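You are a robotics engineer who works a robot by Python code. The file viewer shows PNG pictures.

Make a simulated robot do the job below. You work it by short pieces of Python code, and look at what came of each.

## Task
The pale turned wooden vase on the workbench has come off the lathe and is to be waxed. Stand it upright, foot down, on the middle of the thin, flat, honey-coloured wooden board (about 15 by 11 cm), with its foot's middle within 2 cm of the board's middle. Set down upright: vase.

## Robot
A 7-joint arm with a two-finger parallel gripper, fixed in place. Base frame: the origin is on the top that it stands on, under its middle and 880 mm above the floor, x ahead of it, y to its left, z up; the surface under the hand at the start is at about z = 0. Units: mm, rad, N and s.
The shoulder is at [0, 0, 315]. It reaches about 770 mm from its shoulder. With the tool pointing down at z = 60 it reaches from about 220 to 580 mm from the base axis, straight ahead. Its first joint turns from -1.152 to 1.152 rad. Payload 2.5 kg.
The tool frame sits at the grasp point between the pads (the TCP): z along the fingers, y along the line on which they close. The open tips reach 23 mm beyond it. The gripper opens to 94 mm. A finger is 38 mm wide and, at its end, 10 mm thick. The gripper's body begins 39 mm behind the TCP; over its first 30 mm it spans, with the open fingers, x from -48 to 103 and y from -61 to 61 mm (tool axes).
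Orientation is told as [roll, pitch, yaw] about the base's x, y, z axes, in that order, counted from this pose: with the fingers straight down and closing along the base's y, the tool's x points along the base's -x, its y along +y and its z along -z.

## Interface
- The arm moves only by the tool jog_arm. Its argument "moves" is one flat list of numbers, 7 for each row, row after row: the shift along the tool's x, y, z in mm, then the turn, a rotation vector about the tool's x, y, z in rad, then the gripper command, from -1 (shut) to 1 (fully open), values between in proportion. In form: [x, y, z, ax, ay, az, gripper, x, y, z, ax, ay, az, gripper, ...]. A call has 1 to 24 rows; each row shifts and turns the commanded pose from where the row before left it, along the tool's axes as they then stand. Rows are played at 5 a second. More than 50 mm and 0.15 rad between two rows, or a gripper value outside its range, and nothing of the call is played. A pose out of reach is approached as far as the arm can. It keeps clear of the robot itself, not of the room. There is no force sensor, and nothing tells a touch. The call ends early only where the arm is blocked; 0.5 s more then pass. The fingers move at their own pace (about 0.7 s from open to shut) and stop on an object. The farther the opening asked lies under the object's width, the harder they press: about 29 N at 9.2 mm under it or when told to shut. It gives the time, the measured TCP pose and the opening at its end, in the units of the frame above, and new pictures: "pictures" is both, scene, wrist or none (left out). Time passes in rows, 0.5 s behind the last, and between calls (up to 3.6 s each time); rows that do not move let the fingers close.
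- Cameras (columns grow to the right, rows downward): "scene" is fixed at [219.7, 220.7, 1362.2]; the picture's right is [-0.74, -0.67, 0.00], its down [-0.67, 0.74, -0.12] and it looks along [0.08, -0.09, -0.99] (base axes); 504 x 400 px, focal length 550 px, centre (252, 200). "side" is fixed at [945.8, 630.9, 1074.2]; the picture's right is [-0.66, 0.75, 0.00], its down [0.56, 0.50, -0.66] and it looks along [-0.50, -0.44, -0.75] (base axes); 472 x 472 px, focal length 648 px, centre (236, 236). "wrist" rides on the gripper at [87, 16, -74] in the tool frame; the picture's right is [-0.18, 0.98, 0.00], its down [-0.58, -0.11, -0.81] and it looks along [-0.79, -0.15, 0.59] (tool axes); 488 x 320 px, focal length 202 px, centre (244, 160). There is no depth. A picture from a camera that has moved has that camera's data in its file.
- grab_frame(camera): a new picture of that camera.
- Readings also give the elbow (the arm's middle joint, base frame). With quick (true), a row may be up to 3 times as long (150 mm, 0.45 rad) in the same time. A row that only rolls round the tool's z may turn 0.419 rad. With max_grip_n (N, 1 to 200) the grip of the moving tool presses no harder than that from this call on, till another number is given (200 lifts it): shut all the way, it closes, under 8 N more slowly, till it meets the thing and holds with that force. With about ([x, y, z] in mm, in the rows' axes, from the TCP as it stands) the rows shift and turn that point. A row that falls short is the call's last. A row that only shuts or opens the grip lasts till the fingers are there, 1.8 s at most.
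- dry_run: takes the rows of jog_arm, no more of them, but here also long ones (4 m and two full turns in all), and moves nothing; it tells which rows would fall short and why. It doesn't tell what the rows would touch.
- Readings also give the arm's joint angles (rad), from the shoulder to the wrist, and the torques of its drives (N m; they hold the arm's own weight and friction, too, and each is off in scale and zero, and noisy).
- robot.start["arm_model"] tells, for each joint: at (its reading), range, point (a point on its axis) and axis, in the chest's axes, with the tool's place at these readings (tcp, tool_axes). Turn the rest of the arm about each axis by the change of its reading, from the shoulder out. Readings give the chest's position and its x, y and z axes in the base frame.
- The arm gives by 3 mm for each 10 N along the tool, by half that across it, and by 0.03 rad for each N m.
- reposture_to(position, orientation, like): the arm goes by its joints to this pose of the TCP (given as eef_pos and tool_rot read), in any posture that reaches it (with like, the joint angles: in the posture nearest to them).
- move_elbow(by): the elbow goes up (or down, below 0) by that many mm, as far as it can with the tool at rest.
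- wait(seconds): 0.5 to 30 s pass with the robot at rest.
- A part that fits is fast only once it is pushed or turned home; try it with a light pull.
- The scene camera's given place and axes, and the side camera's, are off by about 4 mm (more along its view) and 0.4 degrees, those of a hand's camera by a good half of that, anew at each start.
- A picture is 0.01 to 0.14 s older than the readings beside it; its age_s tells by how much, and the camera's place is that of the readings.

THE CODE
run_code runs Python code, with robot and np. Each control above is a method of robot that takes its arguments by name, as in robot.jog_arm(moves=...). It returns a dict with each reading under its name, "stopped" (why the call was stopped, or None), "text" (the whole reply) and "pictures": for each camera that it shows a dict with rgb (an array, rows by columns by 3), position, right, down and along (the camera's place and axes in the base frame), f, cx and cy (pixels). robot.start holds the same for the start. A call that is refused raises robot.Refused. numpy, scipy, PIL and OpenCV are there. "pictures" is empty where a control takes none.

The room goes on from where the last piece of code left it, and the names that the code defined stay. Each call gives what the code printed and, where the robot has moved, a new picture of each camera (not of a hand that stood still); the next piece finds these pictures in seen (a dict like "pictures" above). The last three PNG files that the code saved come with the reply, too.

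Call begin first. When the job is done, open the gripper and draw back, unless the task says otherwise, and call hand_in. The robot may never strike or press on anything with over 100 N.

Request:
begin()

```text
The code runs in /workdir/runs/start0.
t: 0.0
eef_pos: [433.2, 109.5, 249.5]
tool_rot: [0.001, -0.001, 0.0]
width: 93.8
joint angles: [-0.243, 0.541, 0.007, 1.595, -0.005, 1.005, 0.251]
joint torques: [-0.86, -13.72, 0.15, -5.04, -0.01, 0.03, -0.09]
elbow: [172.9, 42.9, 556.0]
chest position: [0.2, 0.5, 315.3]
chest axes: [[1.0, 0.0004, 0.0], [-0.0004, 1.0, 0.0], [0.0, 0.0, 1.0]]
at 0 s; pictures: scene, wrist, side
```

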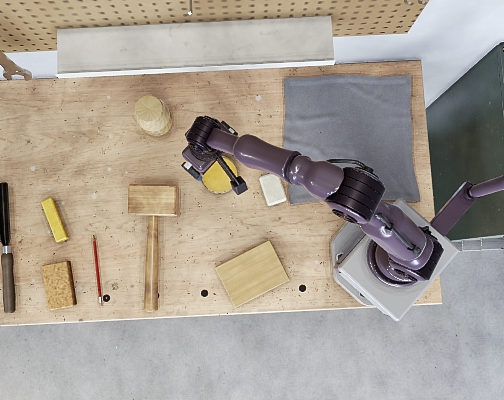

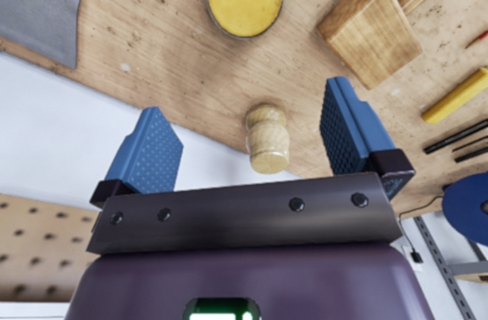

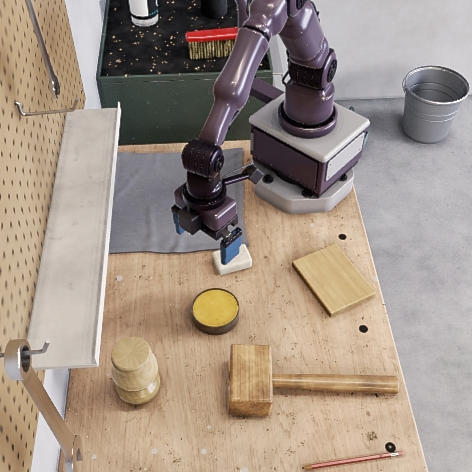

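```python
from PIL import Image
import json
print(robot.start.keys())
print(robot.start['arm_model'])
P=robot.start['pictures']
for k,v in P.items():
    print(k,{a:b for a,b in v.items() if a!='rgb'}, v['rgb'].shape)
def crop(img,x0,y0,x1,y1,s,name):
    im=Image.fromarray(img[y0:y1,x0:x1]).resize(((x1-x0)*s,(y1-y0)*s),Image.BICUBIC); im.save(name)
crop(P['side']['rgb'],90,320,190,420,9,'a.png')
crop(P['scene']['rgb'],115,80,195,160,10,'b.png')
crop(P['wrist']['rgb'],220,85,320,185,9,'c.png')
print(robot.start['text'])
```

```text
dict_keys(['stopped', 'text', 't', 'eef_pos', 'tool_rot', 'width', 'joint angles', 'joint torques', 'elbow', 'chest position', 'chest axes', 'pictures', 'arm_model'])
{'at': [-0.24208, 0.54123, 0.00768, 1.59523, -0.00471, 1.00514, 0.25063], 'range': [[-1.11701, 1.11701], [-1.46608, 2.05949], [-2.56563, 2.56563], [0.03491, 2.56563], [-2.86234, 2.86234], [-2.00713, 2.00713], [-3.00197, 3.00197]], 'point': [[0.0, 0.0, -115.0], [0.0, 0.0, 0.0], [45.0, 11.1, 77.2], [172.8, 42.9, 243.1], [265.5, 66.5, 214.7], [432.3, 109.3, 105.4], [432.3, 109.3, 41.4]], 'axis': [[0.0, 0.0, -1.0], [-0.2396, 0.9709, 0.0], [0.5002, 0.1235, 0.8571], [-0.246, 0.9693, 0.0039], [0.8178, 0.2097, -0.536], [-0.2484, 0.9687, -0.0001], [0.0001, 0.0, -1.0]], 'slides': [False, False, False, False, False, False, False], 'tcp': [432.3, 109.3, -65.6], 'tool_axes': [[-1.0, -0.0004, -0.0001], [-0.0004, 1.0, 0.0], [0.0001, 0.0, -1.0]]}
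scene {'position': array([ 219.7,  220.7, 1362.2]), 'right': array([-0.7418, -0.6707,  0.    ]), 'down': array([-0.6661,  0.7367, -0.1167]), 'along': array([ 0.0783, -0.0866, -0.9932]), 'f': 549.5, 'cx': 252.0, 'cy': 200.0, 'age_s': 0.073} (400, 504, 3)
wrist {'position': array([344.8, 125.4, 321.5]), 'right': array([1.831e-01, 9.830e-01, 2.000e-04]), 'down': array([ 0.5817, -0.1085,  0.8061]), 'along': array([ 0.7925, -0.1476, -0.5918]), 'f': 202.0, 'cx': 244.0, 'cy': 160.0, 'age_s': 0.023} (320, 488, 3)
side {'position': array([ 945.8,  630.9, 1074.2]), 'right': array([-0.6614,  0.7501,  0.    ]), 'down': array([ 0.5631,  0.4966, -0.6605]), 'along': array([-0.4954, -0.4369, -0.7508]), 'f': 648.4, 'cx': 236.0, 'cy': 236.0, 'age_s': 0.101} (472, 472, 3)
t: 0.0
eef_pos: [433.2, 109.5, 249.5]
tool_rot: [0.001, -0.001, 0.0]
width: 93.8
joint angles: [-0.243, 0.541, 0.007, 1.595, -0.005, 1.005, 0.251]
joint torques: [-0.86, -13.72, 0.15, -5.04, -0.01, 0.03, -0.09]
elbow: [172.9, 42.9, 556.0]
chest position: [0.2, 0.5, 315.3]
chest axes: [[1.0, 0.0004, 0.0], [-0.0004, 1.0, 0.0], [0.0, 0.0, 1.0]]
at 0 s; pictures: a.png, b.png, c.png
```

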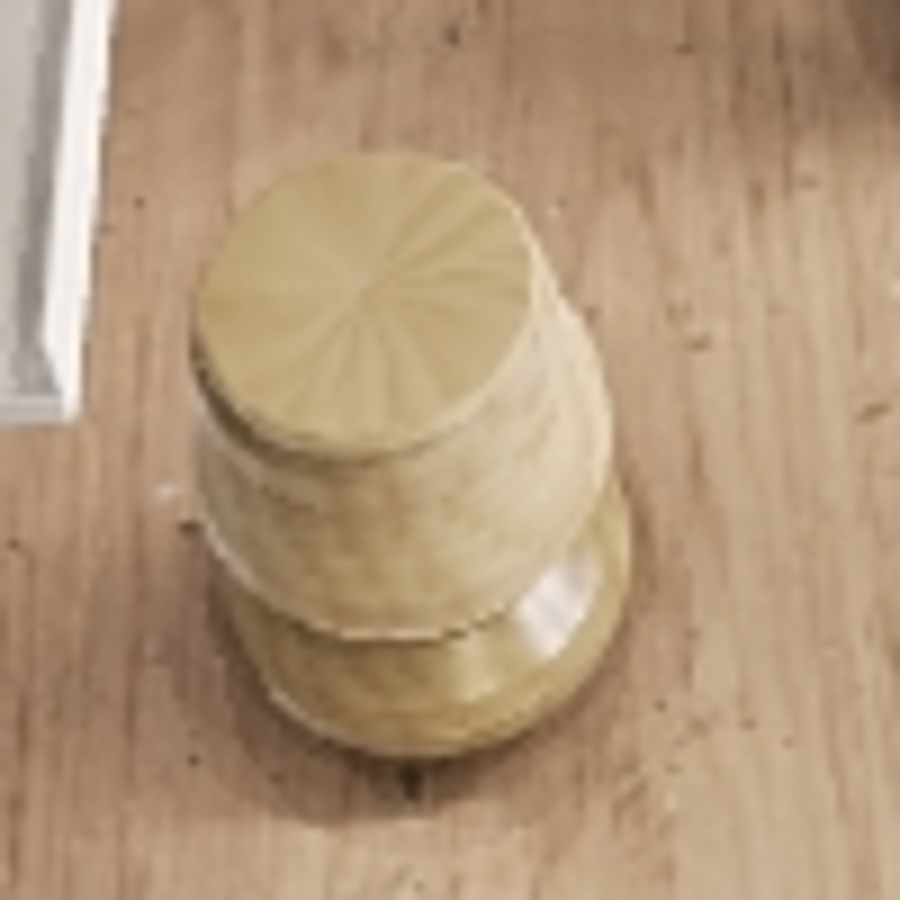

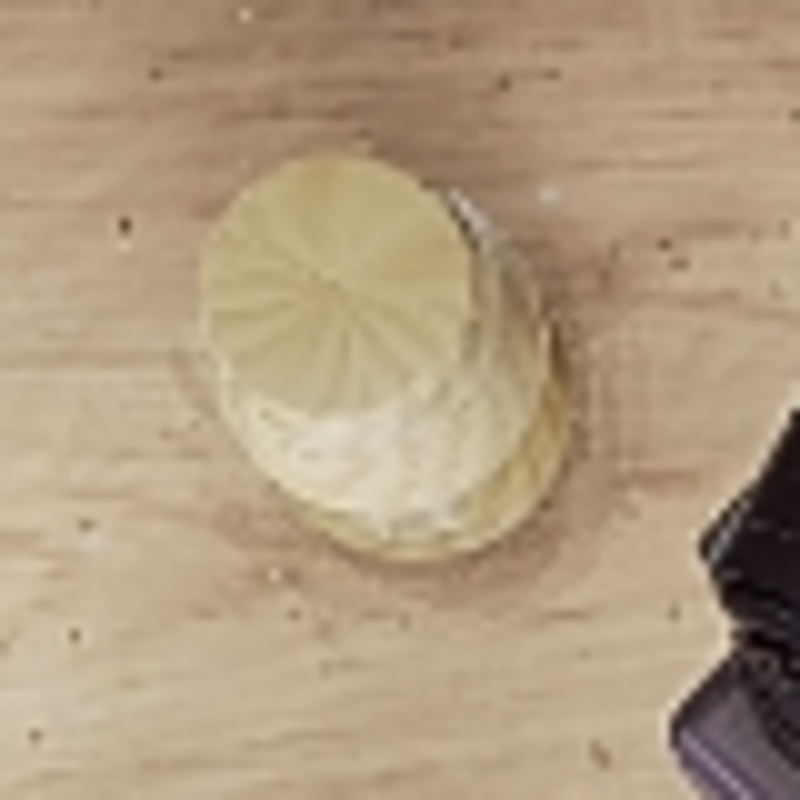

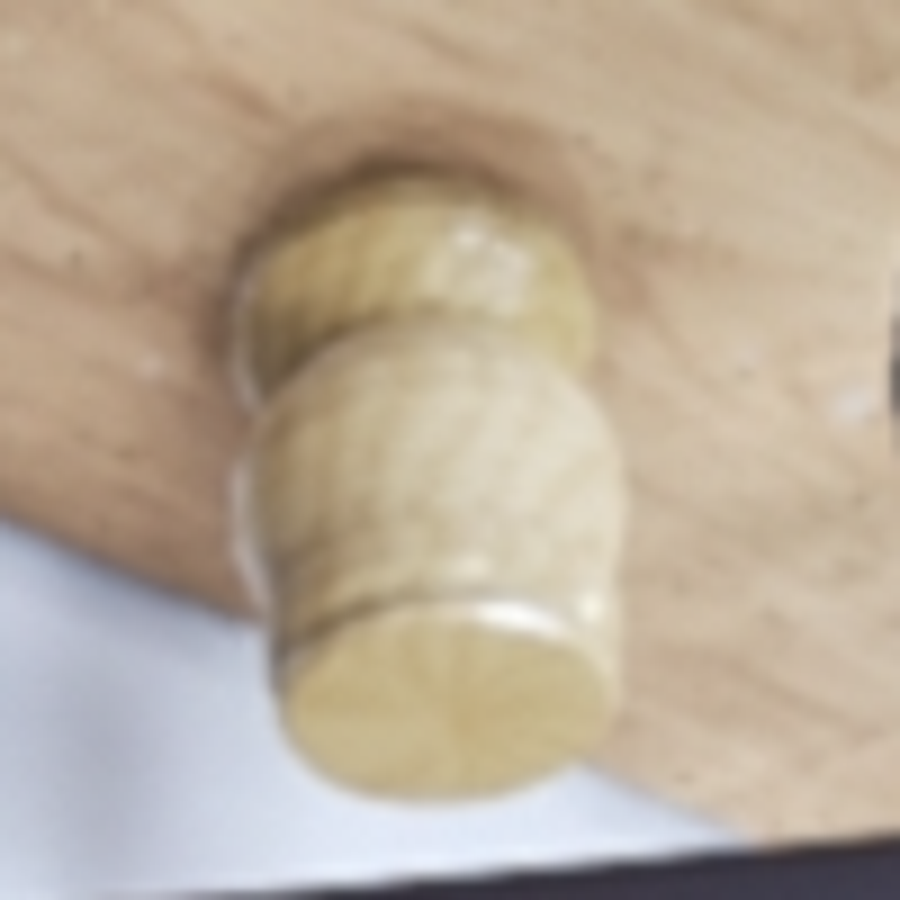

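```python
def ray(c,u,v):
    d=np.array(c['along'])+np.array(c['right'])*(u-c['cx'])/c['f']+np.array(c['down'])*(v-c['cy'])/c['f']
    return np.array(c['position']),d/np.linalg.norm(d)
def onz(c,u,v,z=0):
    o,d=ray(c,u,v); return o+d*(z-o[2])/d[2]
def tri(L):
    A=np.zeros((3,3));b=np.zeros(3)
    for c,u,v in L:
        o,d=ray(c,u,v);M=np.eye(3)-np.outer(d,d);A+=M;b+=M@o
    p=np.linalg.solve(A,b)
    return p,[round(float(np.linalg.norm(np.cross(p-ray(c,u,v)[0],ray(c,u,v)[1]))),1) for c,u,v in L]
def proj(c,p):
    q=np.asarray(p,float)-np.array(c['position']);z=q@np.array(c['along'])
    return np.stack([c['cx']+c['f']*(q@np.array(c['right']))/z,c['cy']+c['f']*(q@np.array(c['down']))/z],-1)
np.set_printoptions(precision=3,suppress=True)
S,D,W=P['scene'],P['side'],P['wrist']
print(tri([(S,148.6,108.3),(D,130.6,353.1),(W,270,163.9)]))
print(tri([(S,148.6,108.3),(D,130.6,353.1)]))
crop(S['rgb'],200,225,310,320,8,'a.png')
crop(D['rgb'],280,230,390,330,8,'b.png')
Image.fromarray(S['rgb']).resize((1512,1200),Image.BICUBIC).save('c.png')
```

```text
(array([634.976, 116.472, 121.719]), [4.1, 2.6, 2.1])
(array([635.434, 117.3  , 126.622]), [2.9, 2.9])
at 0 s; pictures: a.png, b.png, c.png
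```

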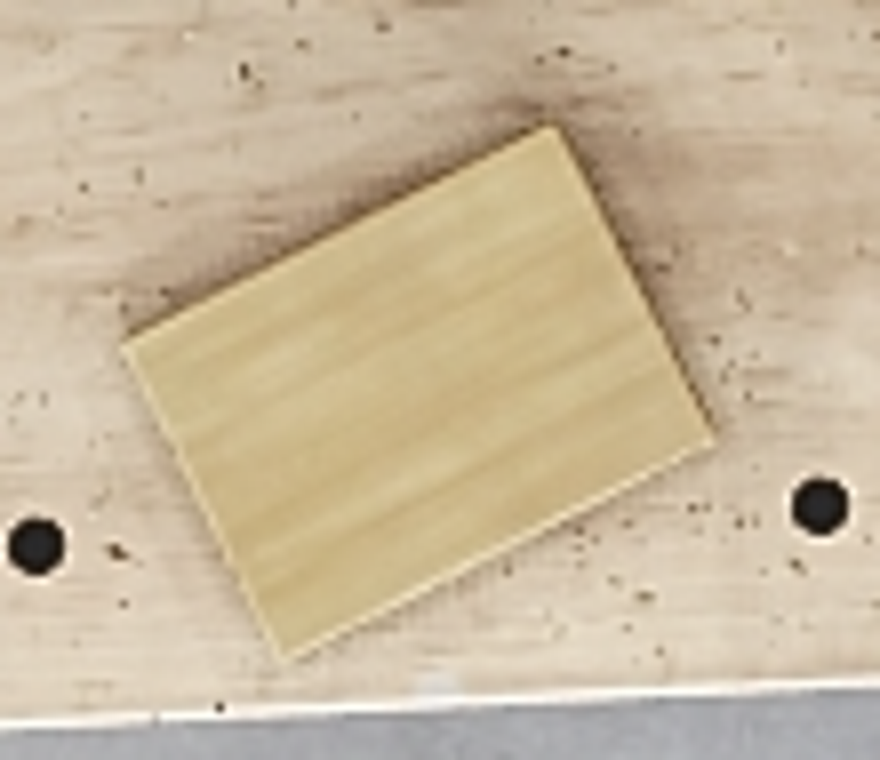

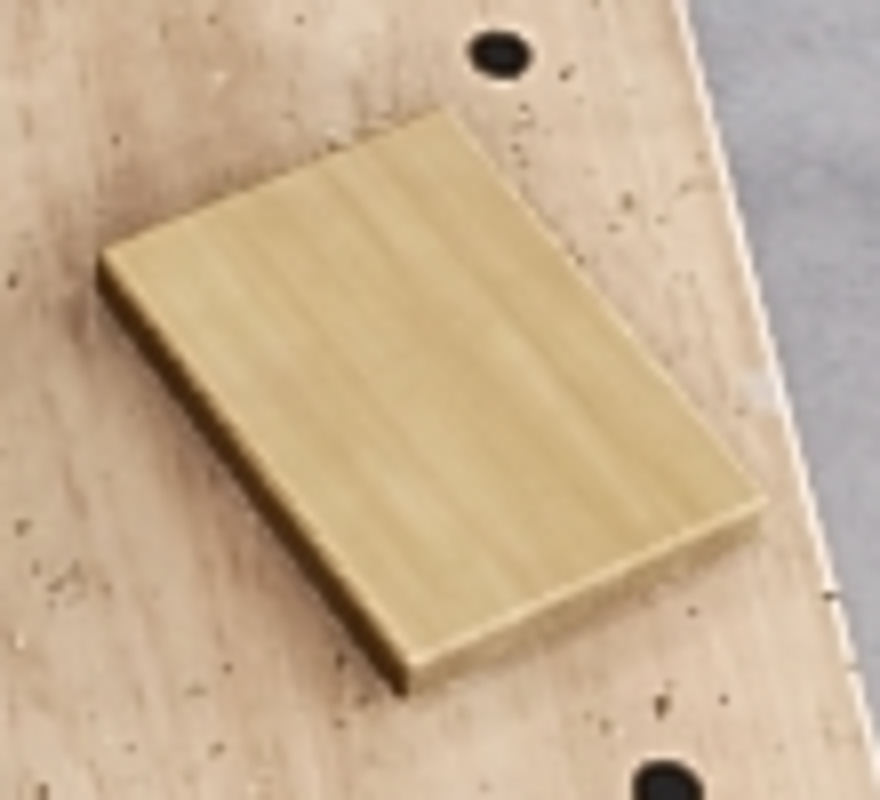

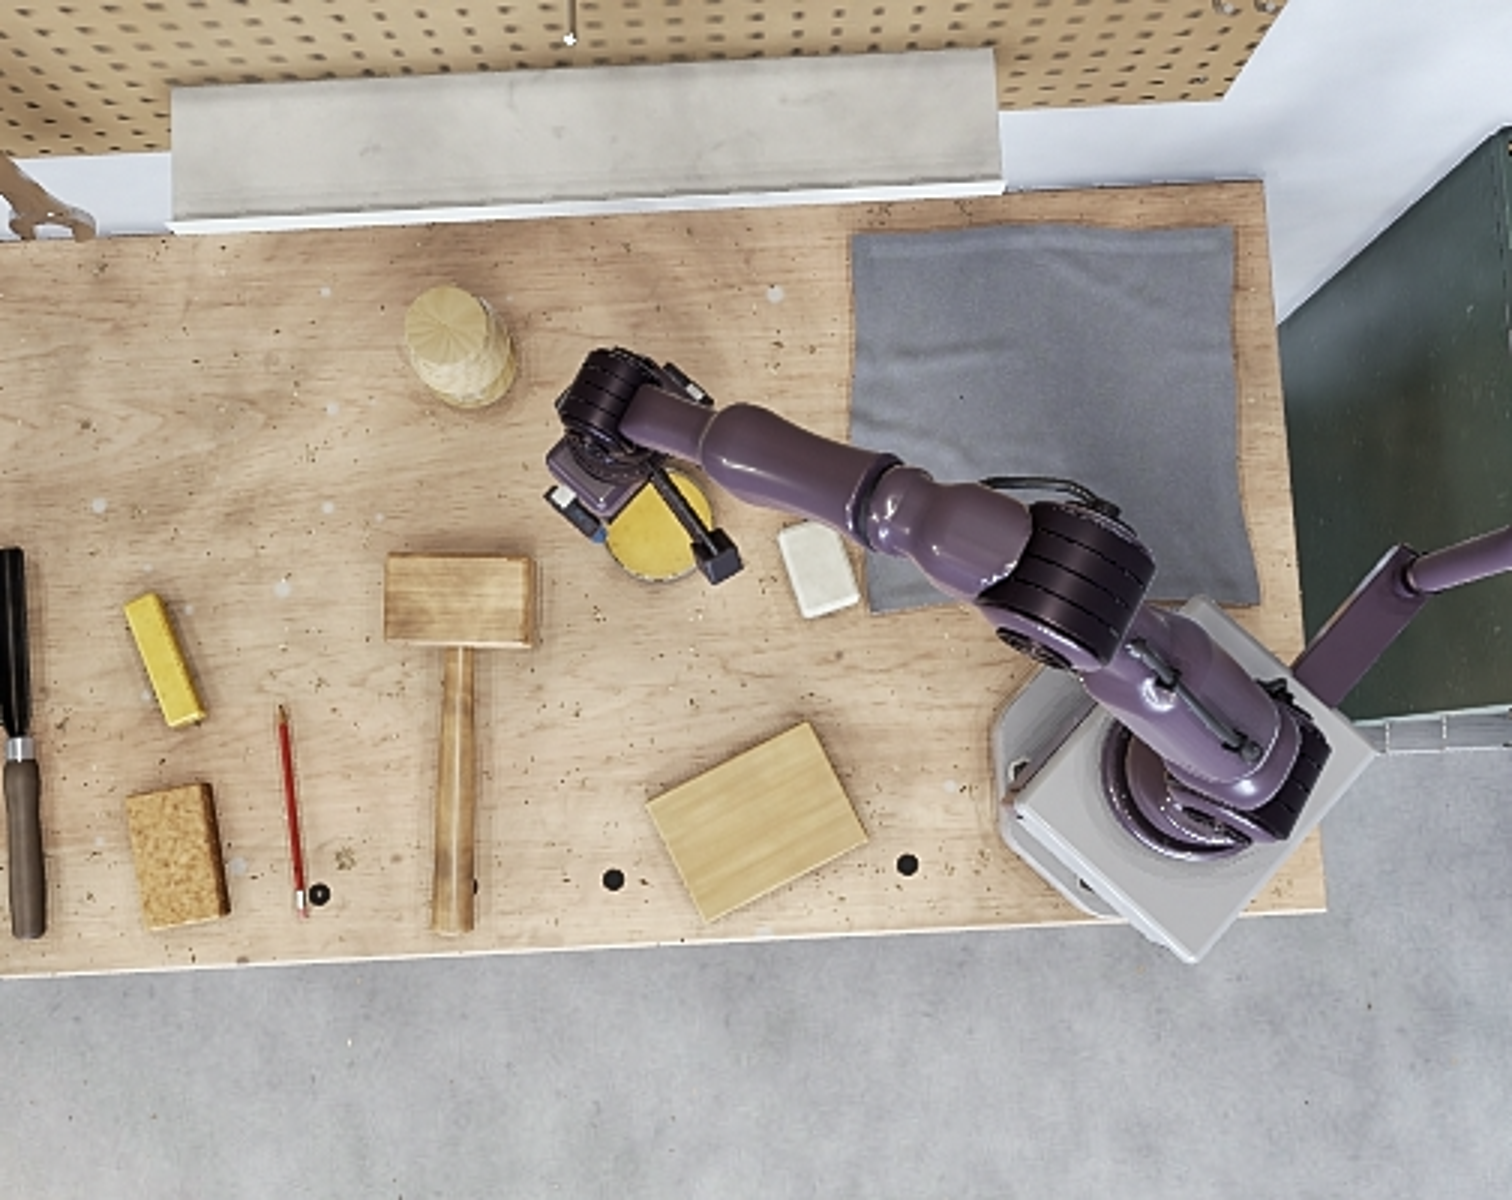

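```python
bs=[(200+122/8,225+346/8),(200+553/8,225+123/8),(200+716/8,225+441/8),(200+286/8,225+662/8)]
bd=[(280+412/8,230+668/8),(280+101/8,230+253/8),(280+449/8,230+106/8),(280+768/8,230+497/8)]
B=[]
for a,b in zip(bs,bd):
    p,e=tri([(S,*a),(D,*b)]);B.append(p);print(p,e)
B=np.array(B);print(B.mean(0),np.linalg.norm(B-np.roll(B,1,0),axis=1))
print('holes',tri([(S,200+821/8,225+506/8),(D,280+499/8,230+54/8)]),tri([(S,200+37/8,225+546/8),(D,280+667/8,230+790/8)]))
print('shelf',tri([(S,170/3,232/3),(D,98,366)]),tri([(S,1004/3,190/3),(D,120,105)]))
print('tin',tri([(S,660/3,525/3),(D,216,307)]))
print('white',tri([(S,818/3,568/3),(D,232,255)]))
print('mallet',tri([(S,386/3,556/3),(D,229,402)]),tri([(S,530/3,560/3),(D,231,345)]),tri([(S,530/3,646/3),(D,270,346)]),tri([(S,386/3,642/3),(D,271,403)]))
print('mallet handle end',onz(S,452/3,930/3,30))
for uv in [(0,240),(1262,182),(1325,910),(0,975)]:
    print(onz(S,uv[0]/3,uv[1]/3))
Image.fromarray(D['rgb']).resize((1416,1416),Image.BICUBIC).save('c.png')
Image.fromarray(W['rgb']).resize((1464,960),Image.BICUBIC).save('b.png')
```

```text
[278.747 289.165  19.063] [2.4, 2.4]
[226.775 151.425  20.262] [2.6, 2.6]
[126.095 190.142  21.19 ] [2.9, 2.9]
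[178.265 325.847  20.13 ] [2.8, 2.8]
[202.471 239.145  20.161] [106.974 147.224 107.872 145.391]
holes (array([ 88.243, 182.631,   4.199]), [2.6, 2.6]) (array([257.642, 352.055,   4.367]), [2.6, 2.6])
shelf (array([742.703, 208.984, 328.214]), [2.3, 2.3]) (array([ 359.761, -172.551,  336.7  ]), [1.2, 1.2])
tin (array([422.827, 113.814,  30.215]), [2.8, 2.8])
white (array([304.089,  52.406,  32.563]), [1.1, 1.1])
mallet (array([565.585, 279.291,  57.376]), [0.3, 0.3]) (array([478.165, 205.01 ,  54.513]), [1.0, 1.0]) (array([431.056, 256.857,  49.888]), [2.4, 2.4]) (array([518.293, 331.171,  52.165]), [2.0, 2.0])
mallet handle end [326.839 462.562  30.   ]
[1013.544  305.301    0.   ]
[ 247.275 -456.816    0.   ]
[-186.89   -20.253    0.   ]
[576.317 739.755   0.   ]
at 0 s; pictures: c.png, b.png
```

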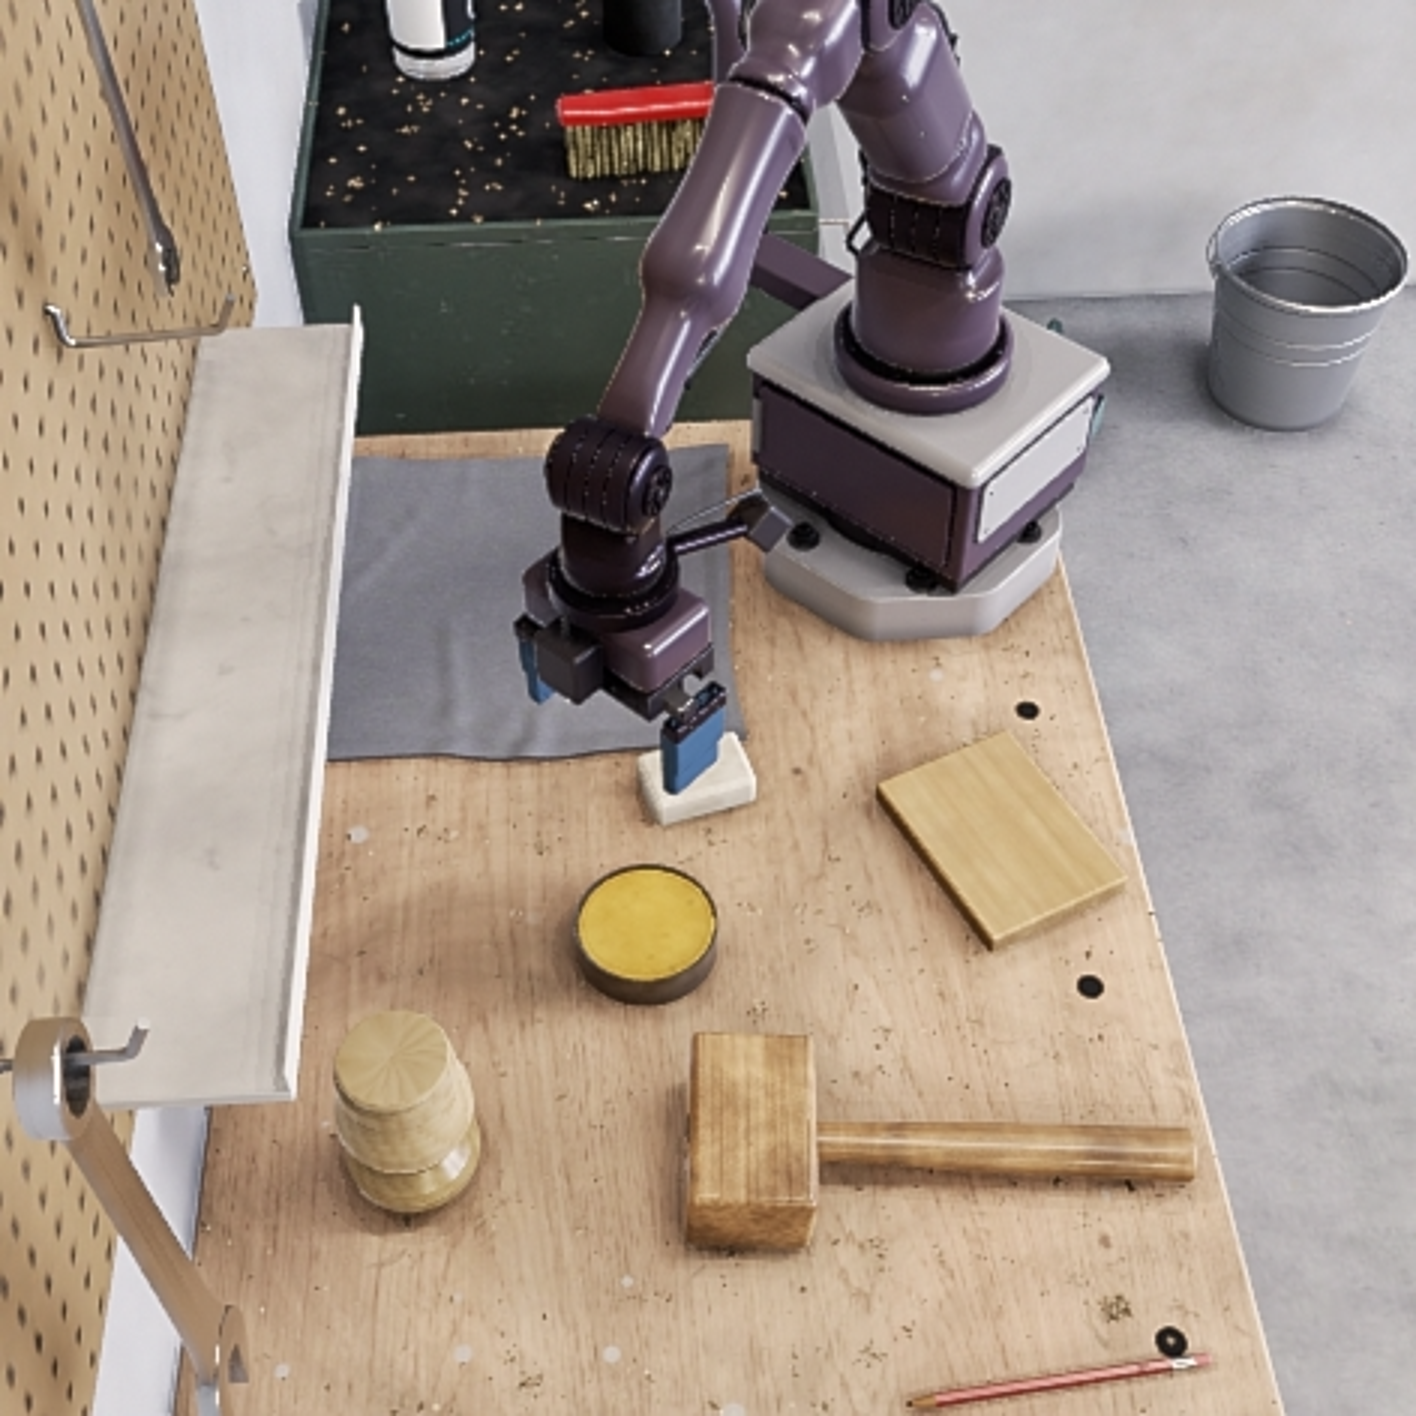

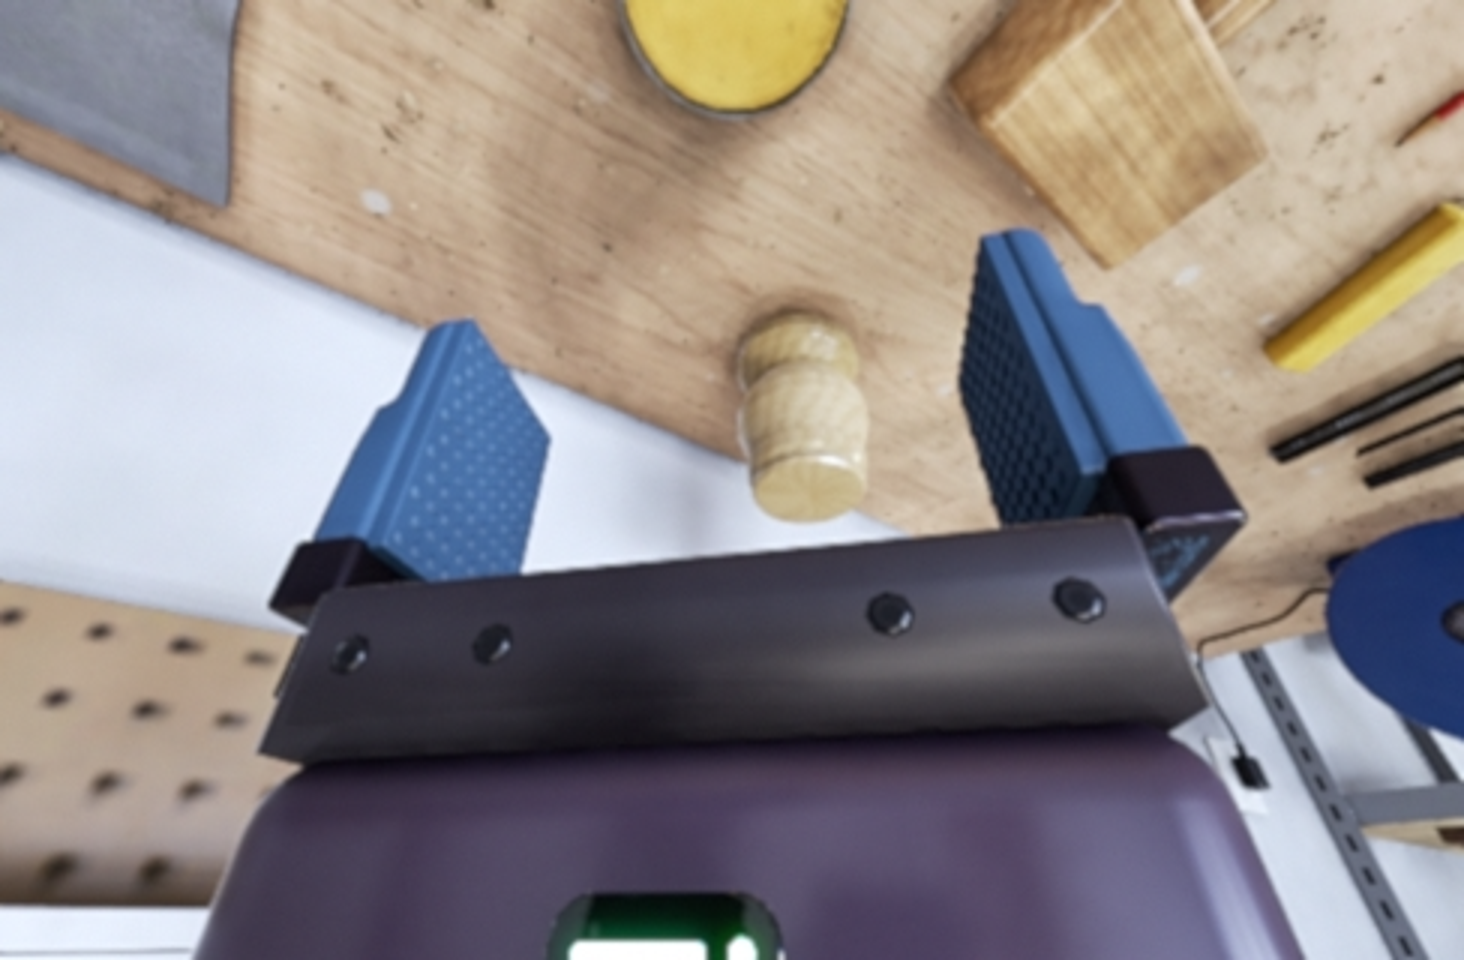

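```python
from scipy.spatial.transform import Rotation as Rot
import cv2
R0=np.diag([-1.,1,-1])
def Rof(rpy): return Rot.from_euler('xyz',rpy).as_matrix()@R0
def rpyof(R): return Rot.from_matrix(R@R0.T).as_euler('xyz')
last=dict(robot.start); GRIP=[1.0]
def pose(): return np.array(last['eef_pos'],float),Rof(last['tool_rot'])
def rows_to(p0,R0_,p1,R1,g,smm=25,srad=0.08):
    rv=Rot.from_matrix(R0_.T@R1).as_rotvec()
    n=int(max(1,np.ceil(np.linalg.norm(p1-p0)/smm),np.ceil(np.linalg.norm(rv)/srad)))
    rows=[];R=R0_
    for i in range(n):
        rows.append(list(R.T@(p1-p0)/n)+list(rv/n)+[g]); R=R@Rot.from_rotvec(rv/n).as_matrix()
    return rows
def show(r):
    print('t',r['t'],'pos',r['eef_pos'],'rot',r['tool_rot'],'w',r['width'],'q',r['joint angles'],'stopped',r['stopped'])
def play(rows,**kw):
    global last
    for i in range(0,len(rows),24):
        r=robot.jog_arm(moves=[float(x) for row in rows[i:i+24] for x in row],**kw); last=r
        if r['stopped']: print(r['text']); break
    show(last); return last
def goto(p1,R1=None,g=None,smm=25,srad=0.08,**kw):
    p0,Ra=pose()
    if R1 is None: R1=Ra
    if g is not None: GRIP[0]=g
    return play(rows_to(p0,Ra,np.array(p1,float),R1,GRIP[0],smm,srad),**kw)
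def Rtool(az,pitch,camup=False):
    # fingers point to azimuth az (deg), pitch deg below the horizontal
    a,p=np.radians(az),np.radians(pitch)
    z=np.array([np.cos(a)*np.cos(p),np.sin(a)*np.cos(p),-np.sin(p)])
    y=np.array([-np.sin(a),np.cos(a),0.])
    if camup: y=-y
    return np.column_stack([np.cross(y,z),y,z])
print(Rtool(0,90))
AM=robot.start['arm_model'];QL=np.array(AM['range']);CH=np.array([0,0,315.])
def fk(q,full=False):
    R=np.eye(3);t=np.zeros(3);pts=[];axs=[]
    for i in range(7):
        a=np.array(AM['axis'][i]);a=a/np.linalg.norm(a);c=np.array(AM['point'][i])
        pts.append(R@c+t+CH);axs.append(R@a)
        Ri=Rot.from_rotvec(a*(q[i]-AM['at'][i])).as_matrix()
        t=R@(c-Ri@c)+t;R=R@Ri
    p=R@np.array(AM['tcp'])+t+CH;Rt=R@np.array(AM['tool_axes']).T
    return (p,Rt,np.array(pts),np.array(axs)) if full else (p,Rt)
print(fk(last['joint angles']))
p0,Ra=pose()
rows=rows_to(p0,Ra,np.array([530,105,150.]),Rtool(8,60),1)
print(robot.dry_run(moves=[float(x) for r in rows for x in r])['text'])
r=goto([530,105,150.],Rtool(8,60),1)
print(fk(last['joint angles']))
```

```text
[[-1. -0.  0.]
 [ 0.  1.  0.]
 [-0.  0. -1.]]
(array([432.386, 109.41 , 249.563]), array([[-1.   , -0.001,  0.001],
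       [-0.001,  1.   , -0.   ],
       [-0.001, -0.   , -1.   ]]))
every row is in reach
t 1.9 pos [528.9, 104.2, 151.3] rot [0.005, -0.519, 0.139] w 93.8 q [-0.213, 0.799, -0.014, 1.613, -0.096, 0.211, 0.155] stopped None
(array([529.244, 103.834, 150.954]), array([[-0.859, -0.14 ,  0.492],
       [-0.12 ,  0.99 ,  0.072],
       [-0.497,  0.003, -0.868]]))
at 2 s; pictures: scene, wrist, side
```

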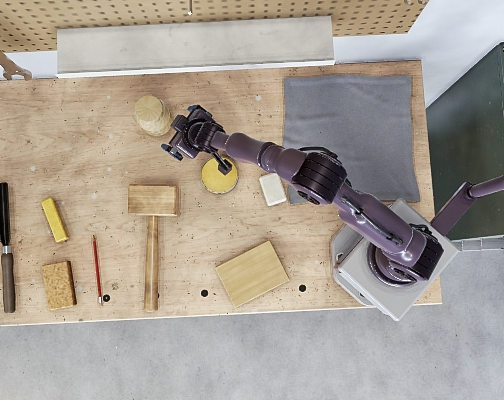

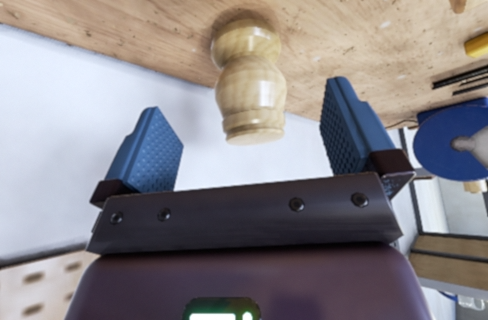

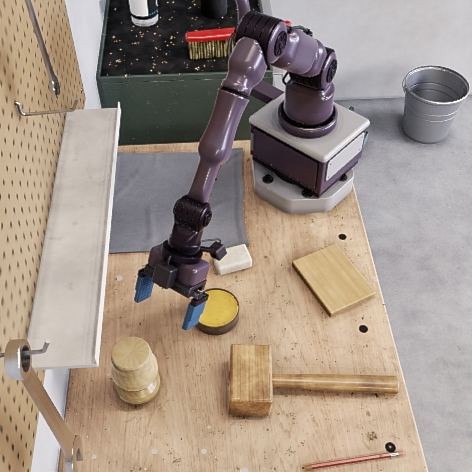

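```python
V=[dict(W),dict(seen['wrist'])]
r=goto([555,108,108.],Rtool(8,62),1)
w=robot.grab_frame(camera='wrist')['pictures']['wrist'];V.append(w)
print({a:b for a,b in w.items() if a!='rgb'})
crop(w['rgb'],170,0,330,220,5,'a.png')
d=robot.grab_frame(camera='side')['pictures']['side']
crop(d['rgb'],90,220,250,410,6,'b.png')
s=robot.grab_frame(camera='scene')['pictures']['scene']
crop(s['rgb'],125,80,255,200,8,'c.png')
```

```text
t 2.9 pos [554.4, 107.2, 105.4] rot [-0.006, -0.49, 0.144] w 93.8 q [-0.209, 0.972, -0.014, 1.435, -0.096, 0.246, 0.152] stopped None
{'position': array([441. , 107.6, 131. ]), 'right': array([0.024, 0.996, 0.082]), 'down': array([ 0.147, -0.084,  0.986]), 'along': array([ 0.989, -0.011, -0.148]), 'f': 202.0, 'cx': 244.0, 'cy': 160.0, 'age_s': 0.025}
at 3 s; pictures: scene, wrist, side, a.png, b.png, c.png
```

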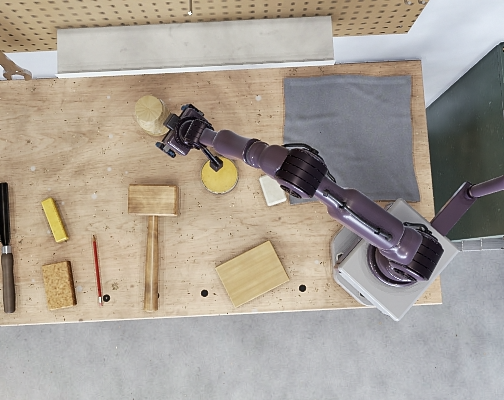

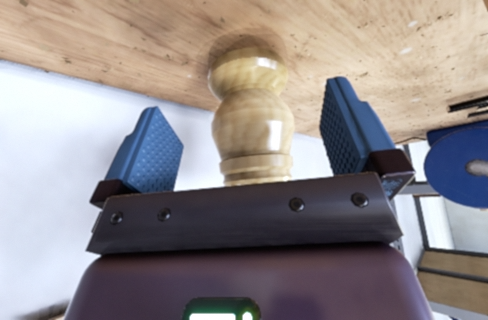

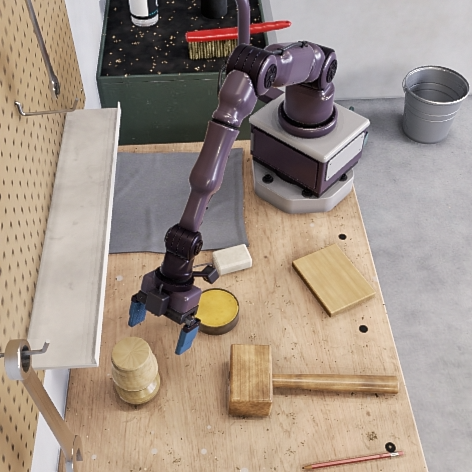

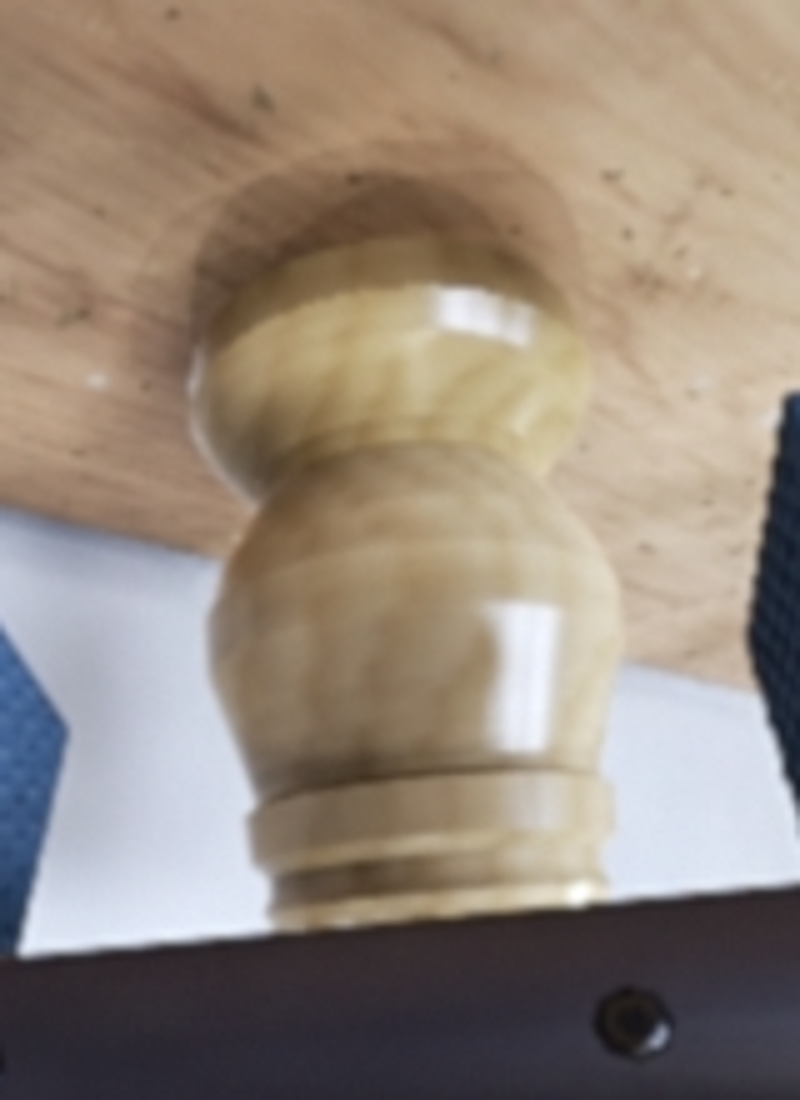

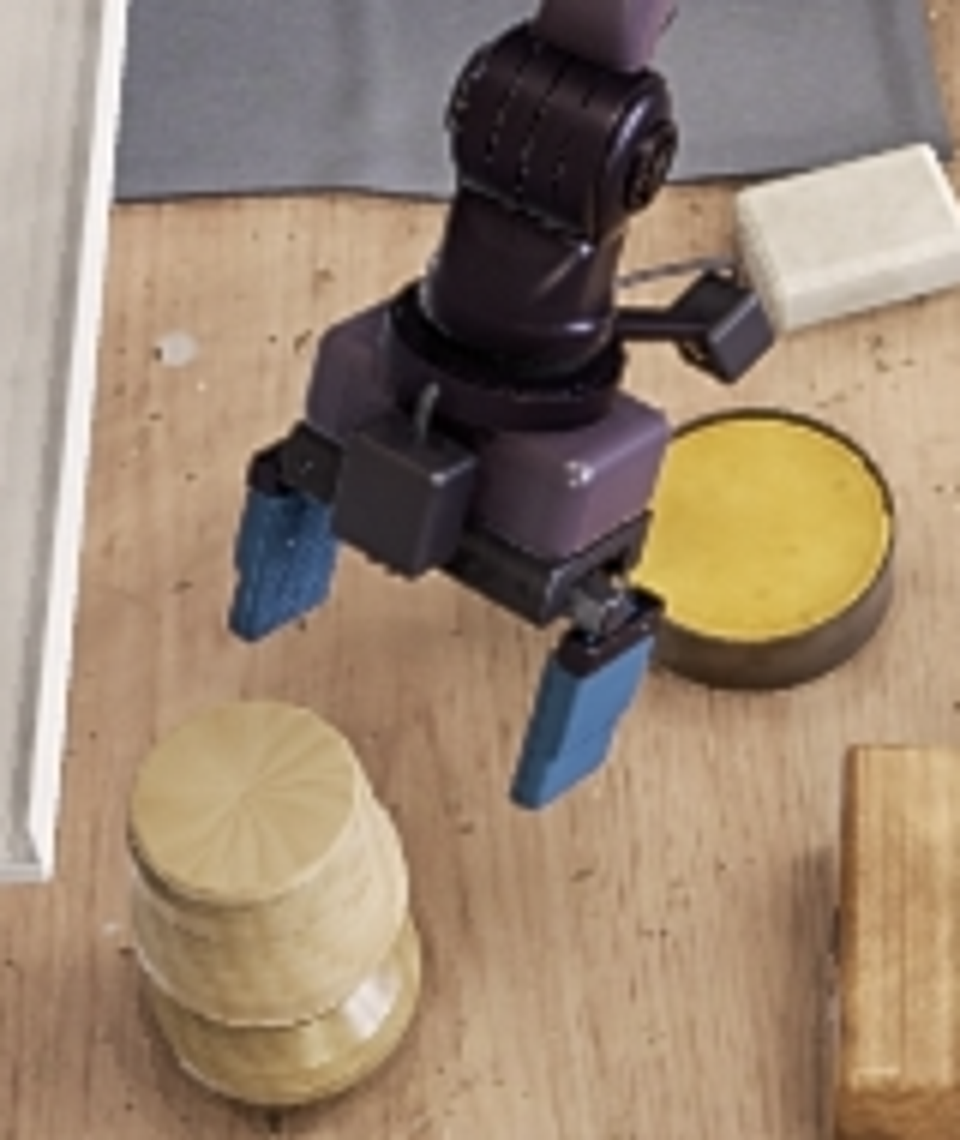

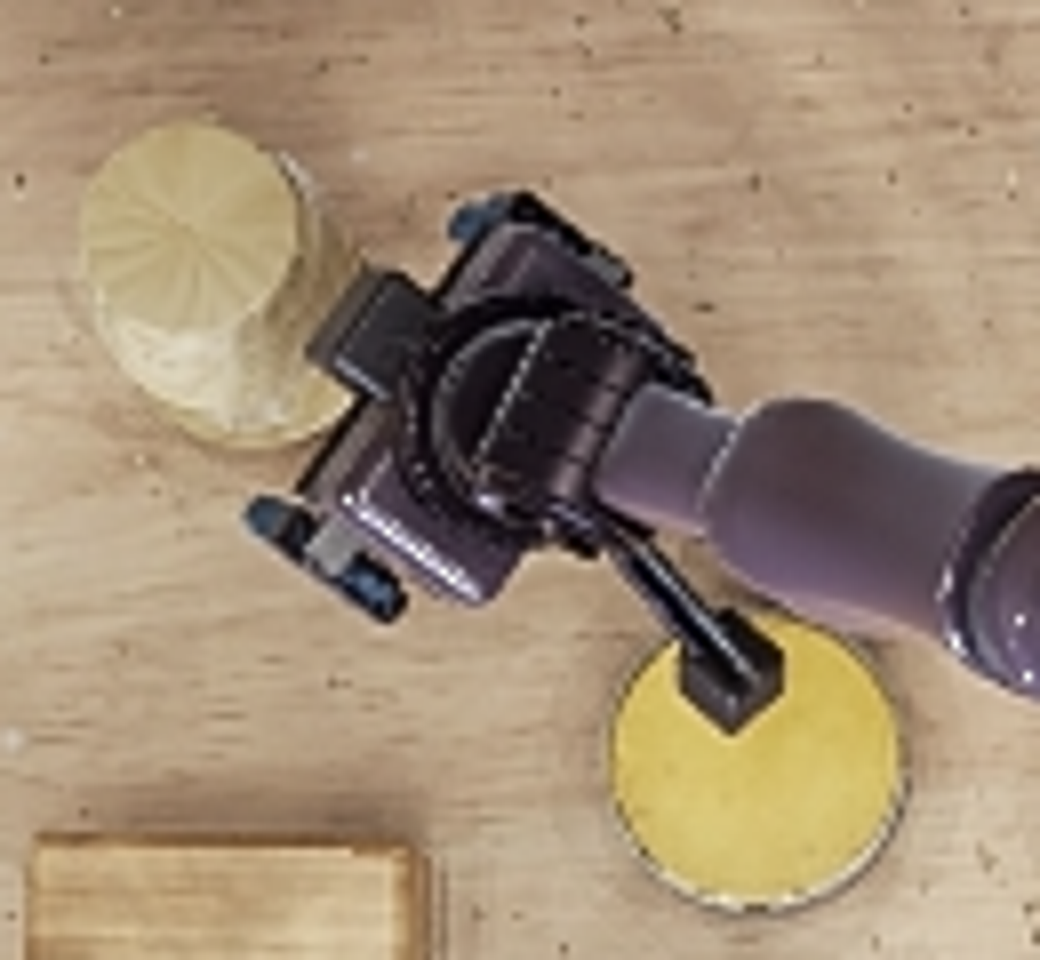

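```python
from PIL import ImageDraw
def rectify(c,ctr,s=6,U=(-60,60),Z=(-30,140)):
    o=np.array(c['position']);n=np.array([ctr[0]-o[0],ctr[1]-o[1],0.]);n/=np.linalg.norm(n)
    u=np.array([n[1],-n[0],0])
    uu,zz=np.meshgrid(np.arange(U[0],U[1],1/s),np.arange(Z[1],Z[0],-1/s))
    pts=np.array([ctr[0],ctr[1],0])+uu[...,None]*u+zz[...,None]*np.array([0,0,1.])
    uv=proj(c,pts).astype(np.float32)-0.5
    im=Image.fromarray(cv2.remap(c['rgb'],uv[...,0],uv[...,1],cv2.INTER_CUBIC))
    dr=ImageDraw.Draw(im)
    for z in range(Z[0],Z[1],10):
        y=(Z[1]-z)*s;dr.line([0,y,25,y],fill='red');dr.text((28,y-5),str(z),fill='red');dr.line([im.width-25,y,im.width,y],fill='red')
    for x in range(U[0],U[1],10):
        X=(x-U[0])*s;dr.line([X,0,X,20],fill='red');dr.text((X,22),str(x),fill='red')
    return im
a=rectify(V[1],(635,116));b=rectify(V[2],(635,116))
im=Image.new('RGB',(a.width*2,a.height));im.paste(a,(0,0));im.paste(b,(a.width,0));im.save('a.png')
print(V[1]['position'],V[2]['position'])
```

```text
[415.2 104.  171.4] [441.  107.6 131. ]
at 3 s; pictures: a.png
```

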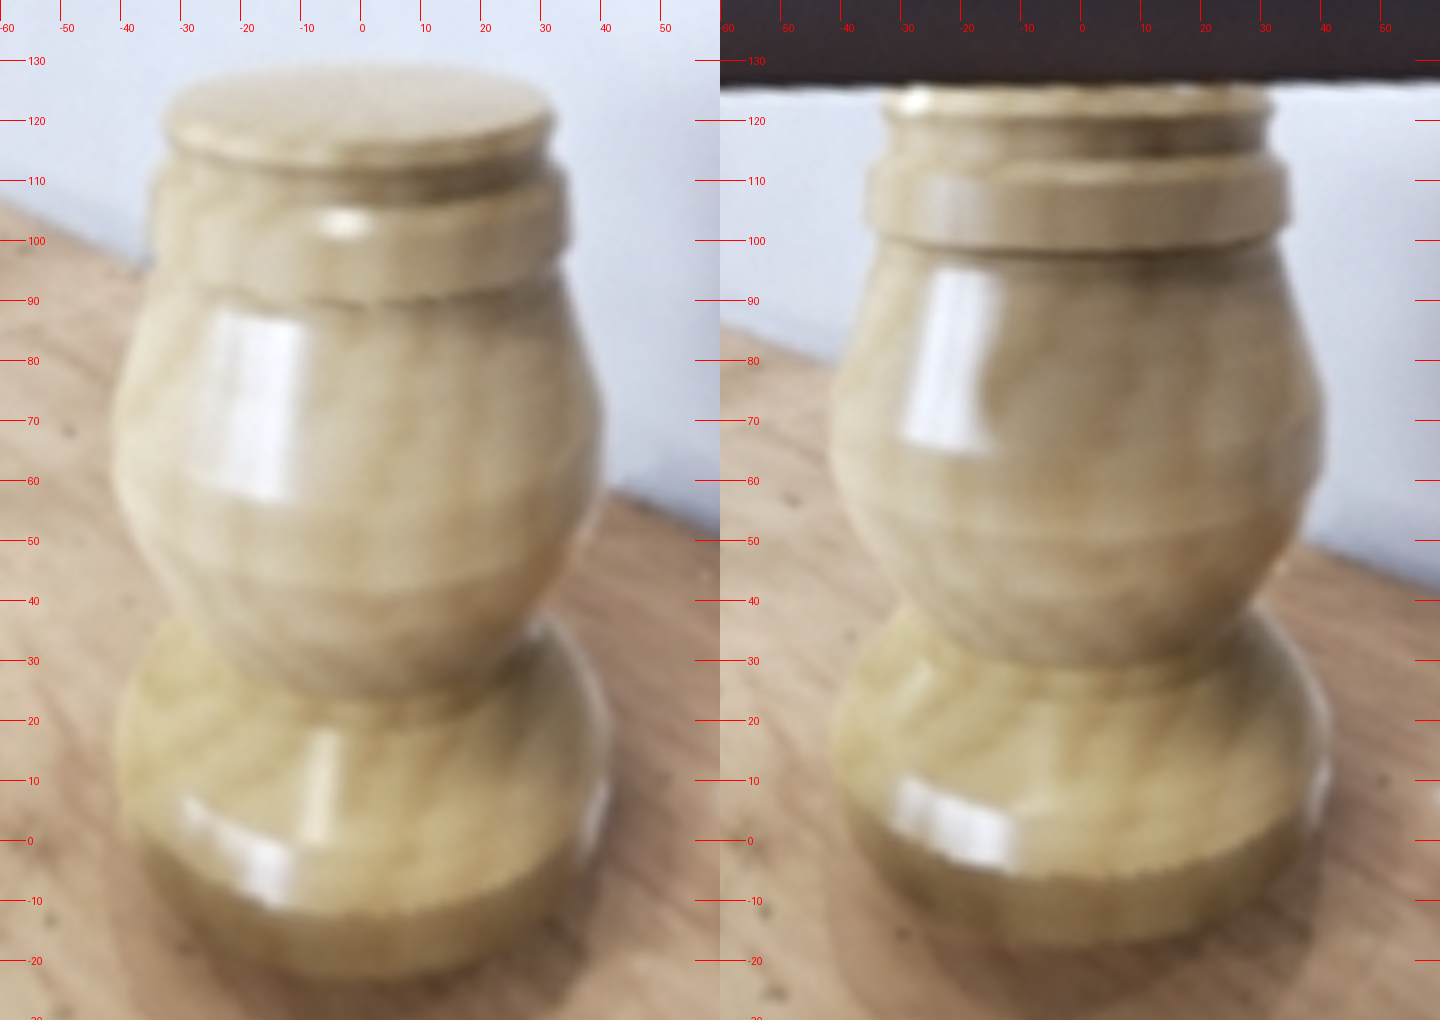

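```python
def ik_step(q,p,R,it=60,qref=None):
    q=np.array(q,float)
    for _ in range(it):
        pc,Rc,pts,axs=fk(q,True)
        e=np.r_[(p-pc)/200,Rot.from_matrix(R@Rc.T).as_rotvec()]
        J=np.array([np.r_[np.cross(axs[i],pc-pts[i])/200,axs[i]] for i in range(7)]).T
        Ji=J.T@np.linalg.inv(J@J.T+1e-5*np.eye(6))
        dq=Ji@e
        g=np.zeros(7);g[2]=-0.1*q[2]
        dq+=(np.eye(7)-Ji@J)@g
        m=np.abs(dq).max()
        q=np.clip(q+dq*min(1,0.2/max(m,1e-9)),QL[:,0],QL[:,1])
        if np.linalg.norm(e)<1e-4 and _>5: break
    return q,np.linalg.norm(e)
def sim(q,wps,verbose=True):
    p0,Ra=fk(q)
    for p1,R1 in wps:
        p1=np.array(p1,float);rv=Rot.from_matrix(Ra.T@R1).as_rotvec();n=20;mx=0;lim=9
        for i in range(1,n+1):
            q,e=ik_step(q,p0+(p1-p0)*i/n,Ra@Rot.from_rotvec(rv*i/n).as_matrix(),20);mx=max(mx,e)
            lim=min(lim,np.minimum(q-QL[:,0],QL[:,1]-q).min())
        pts=fk(q,True)[2]
        if verbose: print(p1,'q',q.round(2),'err %.3f lim %.2f'%(mx,lim),'elbow',pts[3].round(),'wrist',pts[5].round())
        p0,Ra=p1,R1
    return q
VX=np.array([635,116,73.])
A0=-15
Rg=Rtool(A0,15,True);zg=Rg[:,2]
wps=[([450,110,200],Rtool(8,90)),([450,130,200],Rtool(90,90)),([450,130,200],Rtool(A0,90,True)),([520,145,160],Rtool(A0,15,True)),(VX-zg*90,Rg),(VX-zg*9,Rg),(VX-zg*9+[0,0,70],Rg),
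 ([480,170,190],Rtool(-30,30,True)),([345,230,170],Rtool(-90,105,True)),([345,230,48],Rtool(-90,105,True)),([345,230,170],Rtool(-90,105,True)),([345,230,170],Rtool(0,90)),([345,230,170],Rtool(-90,75)),([345,230,48],Rtool(-90,75)),([345,230,170],Rtool(-90,75)),([280,230,170],Rtool(-45,120)),([210,232,150],Rtool(150,15,True)),([210,232,68],Rtool(150,15,True)),([290,186,90],Rtool(150,15,True))]
q=sim(last['joint angles'],wps)
```

```text
[450. 110. 200.] q [-0.23  0.67  0.01  1.55 -0.01  0.92  0.1 ] err 0.000 lim 0.88 elbow [203.  49. 532.] wrist [450. 110. 371.]
[450. 130. 200.] q [-0.25  0.69  0.05  1.52 -0.04  0.93 -1.26] err 0.000 lim 0.87 elbow [205.  53. 529.] wrist [450. 130. 371.]
[450. 130. 200.] q [-0.25  0.69  0.05  1.52 -0.04  0.93 -2.57] err 0.000 lim 0.43 elbow [205.  54. 529.] wrist [450. 130. 371.]
[520. 145. 160.] q [-1.    1.11 -0.67  1.78  1.01 -0.63 -3.  ] err 0.390 lim 0.00 elbow [164. 225. 430.] wrist [360. 188. 204.]
[551.029 138.5    96.294] q [-0.88  1.31 -0.6   1.56  1.03 -0.66 -3.  ] err 0.088 lim 0.00 elbow [201. 217. 371.] wrist [391. 181. 141.]
[626.603 118.25   75.329] q [-0.78  1.57 -0.83  1.16  1.23 -0.41 -3.  ] err 0.150 lim 0.00 elbow [227. 197. 298.] wrist [467. 161. 120.]
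[626.603 118.25  145.329] q [-0.84  1.4  -0.88  1.31  1.1  -0.34 -3.  ] err 0.145 lim 0.00 elbow [216. 207. 349.] wrist [467. 161. 190.]
[480. 170. 190.] q [-0.71  0.8  -0.13  1.73 -1.53  0.83 -0.73] err 0.501 lim 0.00 elbow [181. 149. 504.] wrist [352. 244. 275.]
[345. 230. 170.] q [-0.35  0.57  0.17  1.91  0.26  0.56 -1.29] err 0.000 lim 0.45 elbow [172.  69. 552.] wrist [345. 186. 335.]
[345. 230.  48.] q [-0.44  0.9   0.06  1.85  0.61  0.32 -1.67] err 0.000 lim 0.66 elbow [227. 110. 480.] wrist [345. 186. 213.]
[345. 230. 170.] q [-0.52  0.57 -0.03  1.91  0.45  0.59 -1.44] err 0.000 lim 0.60 elbow [161.  90. 553.] wrist [345. 186. 335.]
[345. 230. 170.] q [-0.66  0.61 -0.1   1.8   0.08  0.73  0.52] err 0.000 lim 0.45 elbow [155. 117. 545.] wrist [345. 230. 341.]
[345. 230. 170.] q [-0.72  0.69 -0.07  1.68 -0.2   0.95  2.37] err 0.000 lim 0.39 elbow [160. 138. 530.] wrist [345. 274. 335.]
[345. 230.  48.] q [-0.68  0.99 -0.01  1.62 -0.3   0.72  2.49] err 0.000 lim 0.41 elbow [207. 166. 458.] wrist [345. 274. 213.]
[345. 230. 170.] q [-0.67  0.69  0.    1.68 -0.25  0.96  2.41] err 0.000 lim 0.44 elbow [166. 131. 530.] wrist [345. 274. 335.]
[280. 230. 170.] q [-0.39  0.59  0.09  1.96  0.6   0.87  0.8 ] err 0.000 lim 0.47 elbow [174.  74. 550.] wrist [340. 170. 318.]
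[210. 232. 150.] q [-0.37  0.95  0.03  1.86  0.86  1.5   0.28] err 0.000 lim 0.51 elbow [241.  95. 469.] wrist [353. 149. 194.]
[210. 232.  68.] q [-0.4   1.2   0.    1.72  0.89  1.45  0.18] err 0.000 lim 0.51 elbow [267. 113. 398.] wrist [353. 149. 112.]
[290. 186.  90.] q [-0.24  1.22 -0.01  1.48  0.74  1.65  0.3 ] err 0.000 lim 0.36 elbow [283.  70. 393.] wrist [433. 103. 134.]
at 3 s; pictures: none, as the robot has not moved
```

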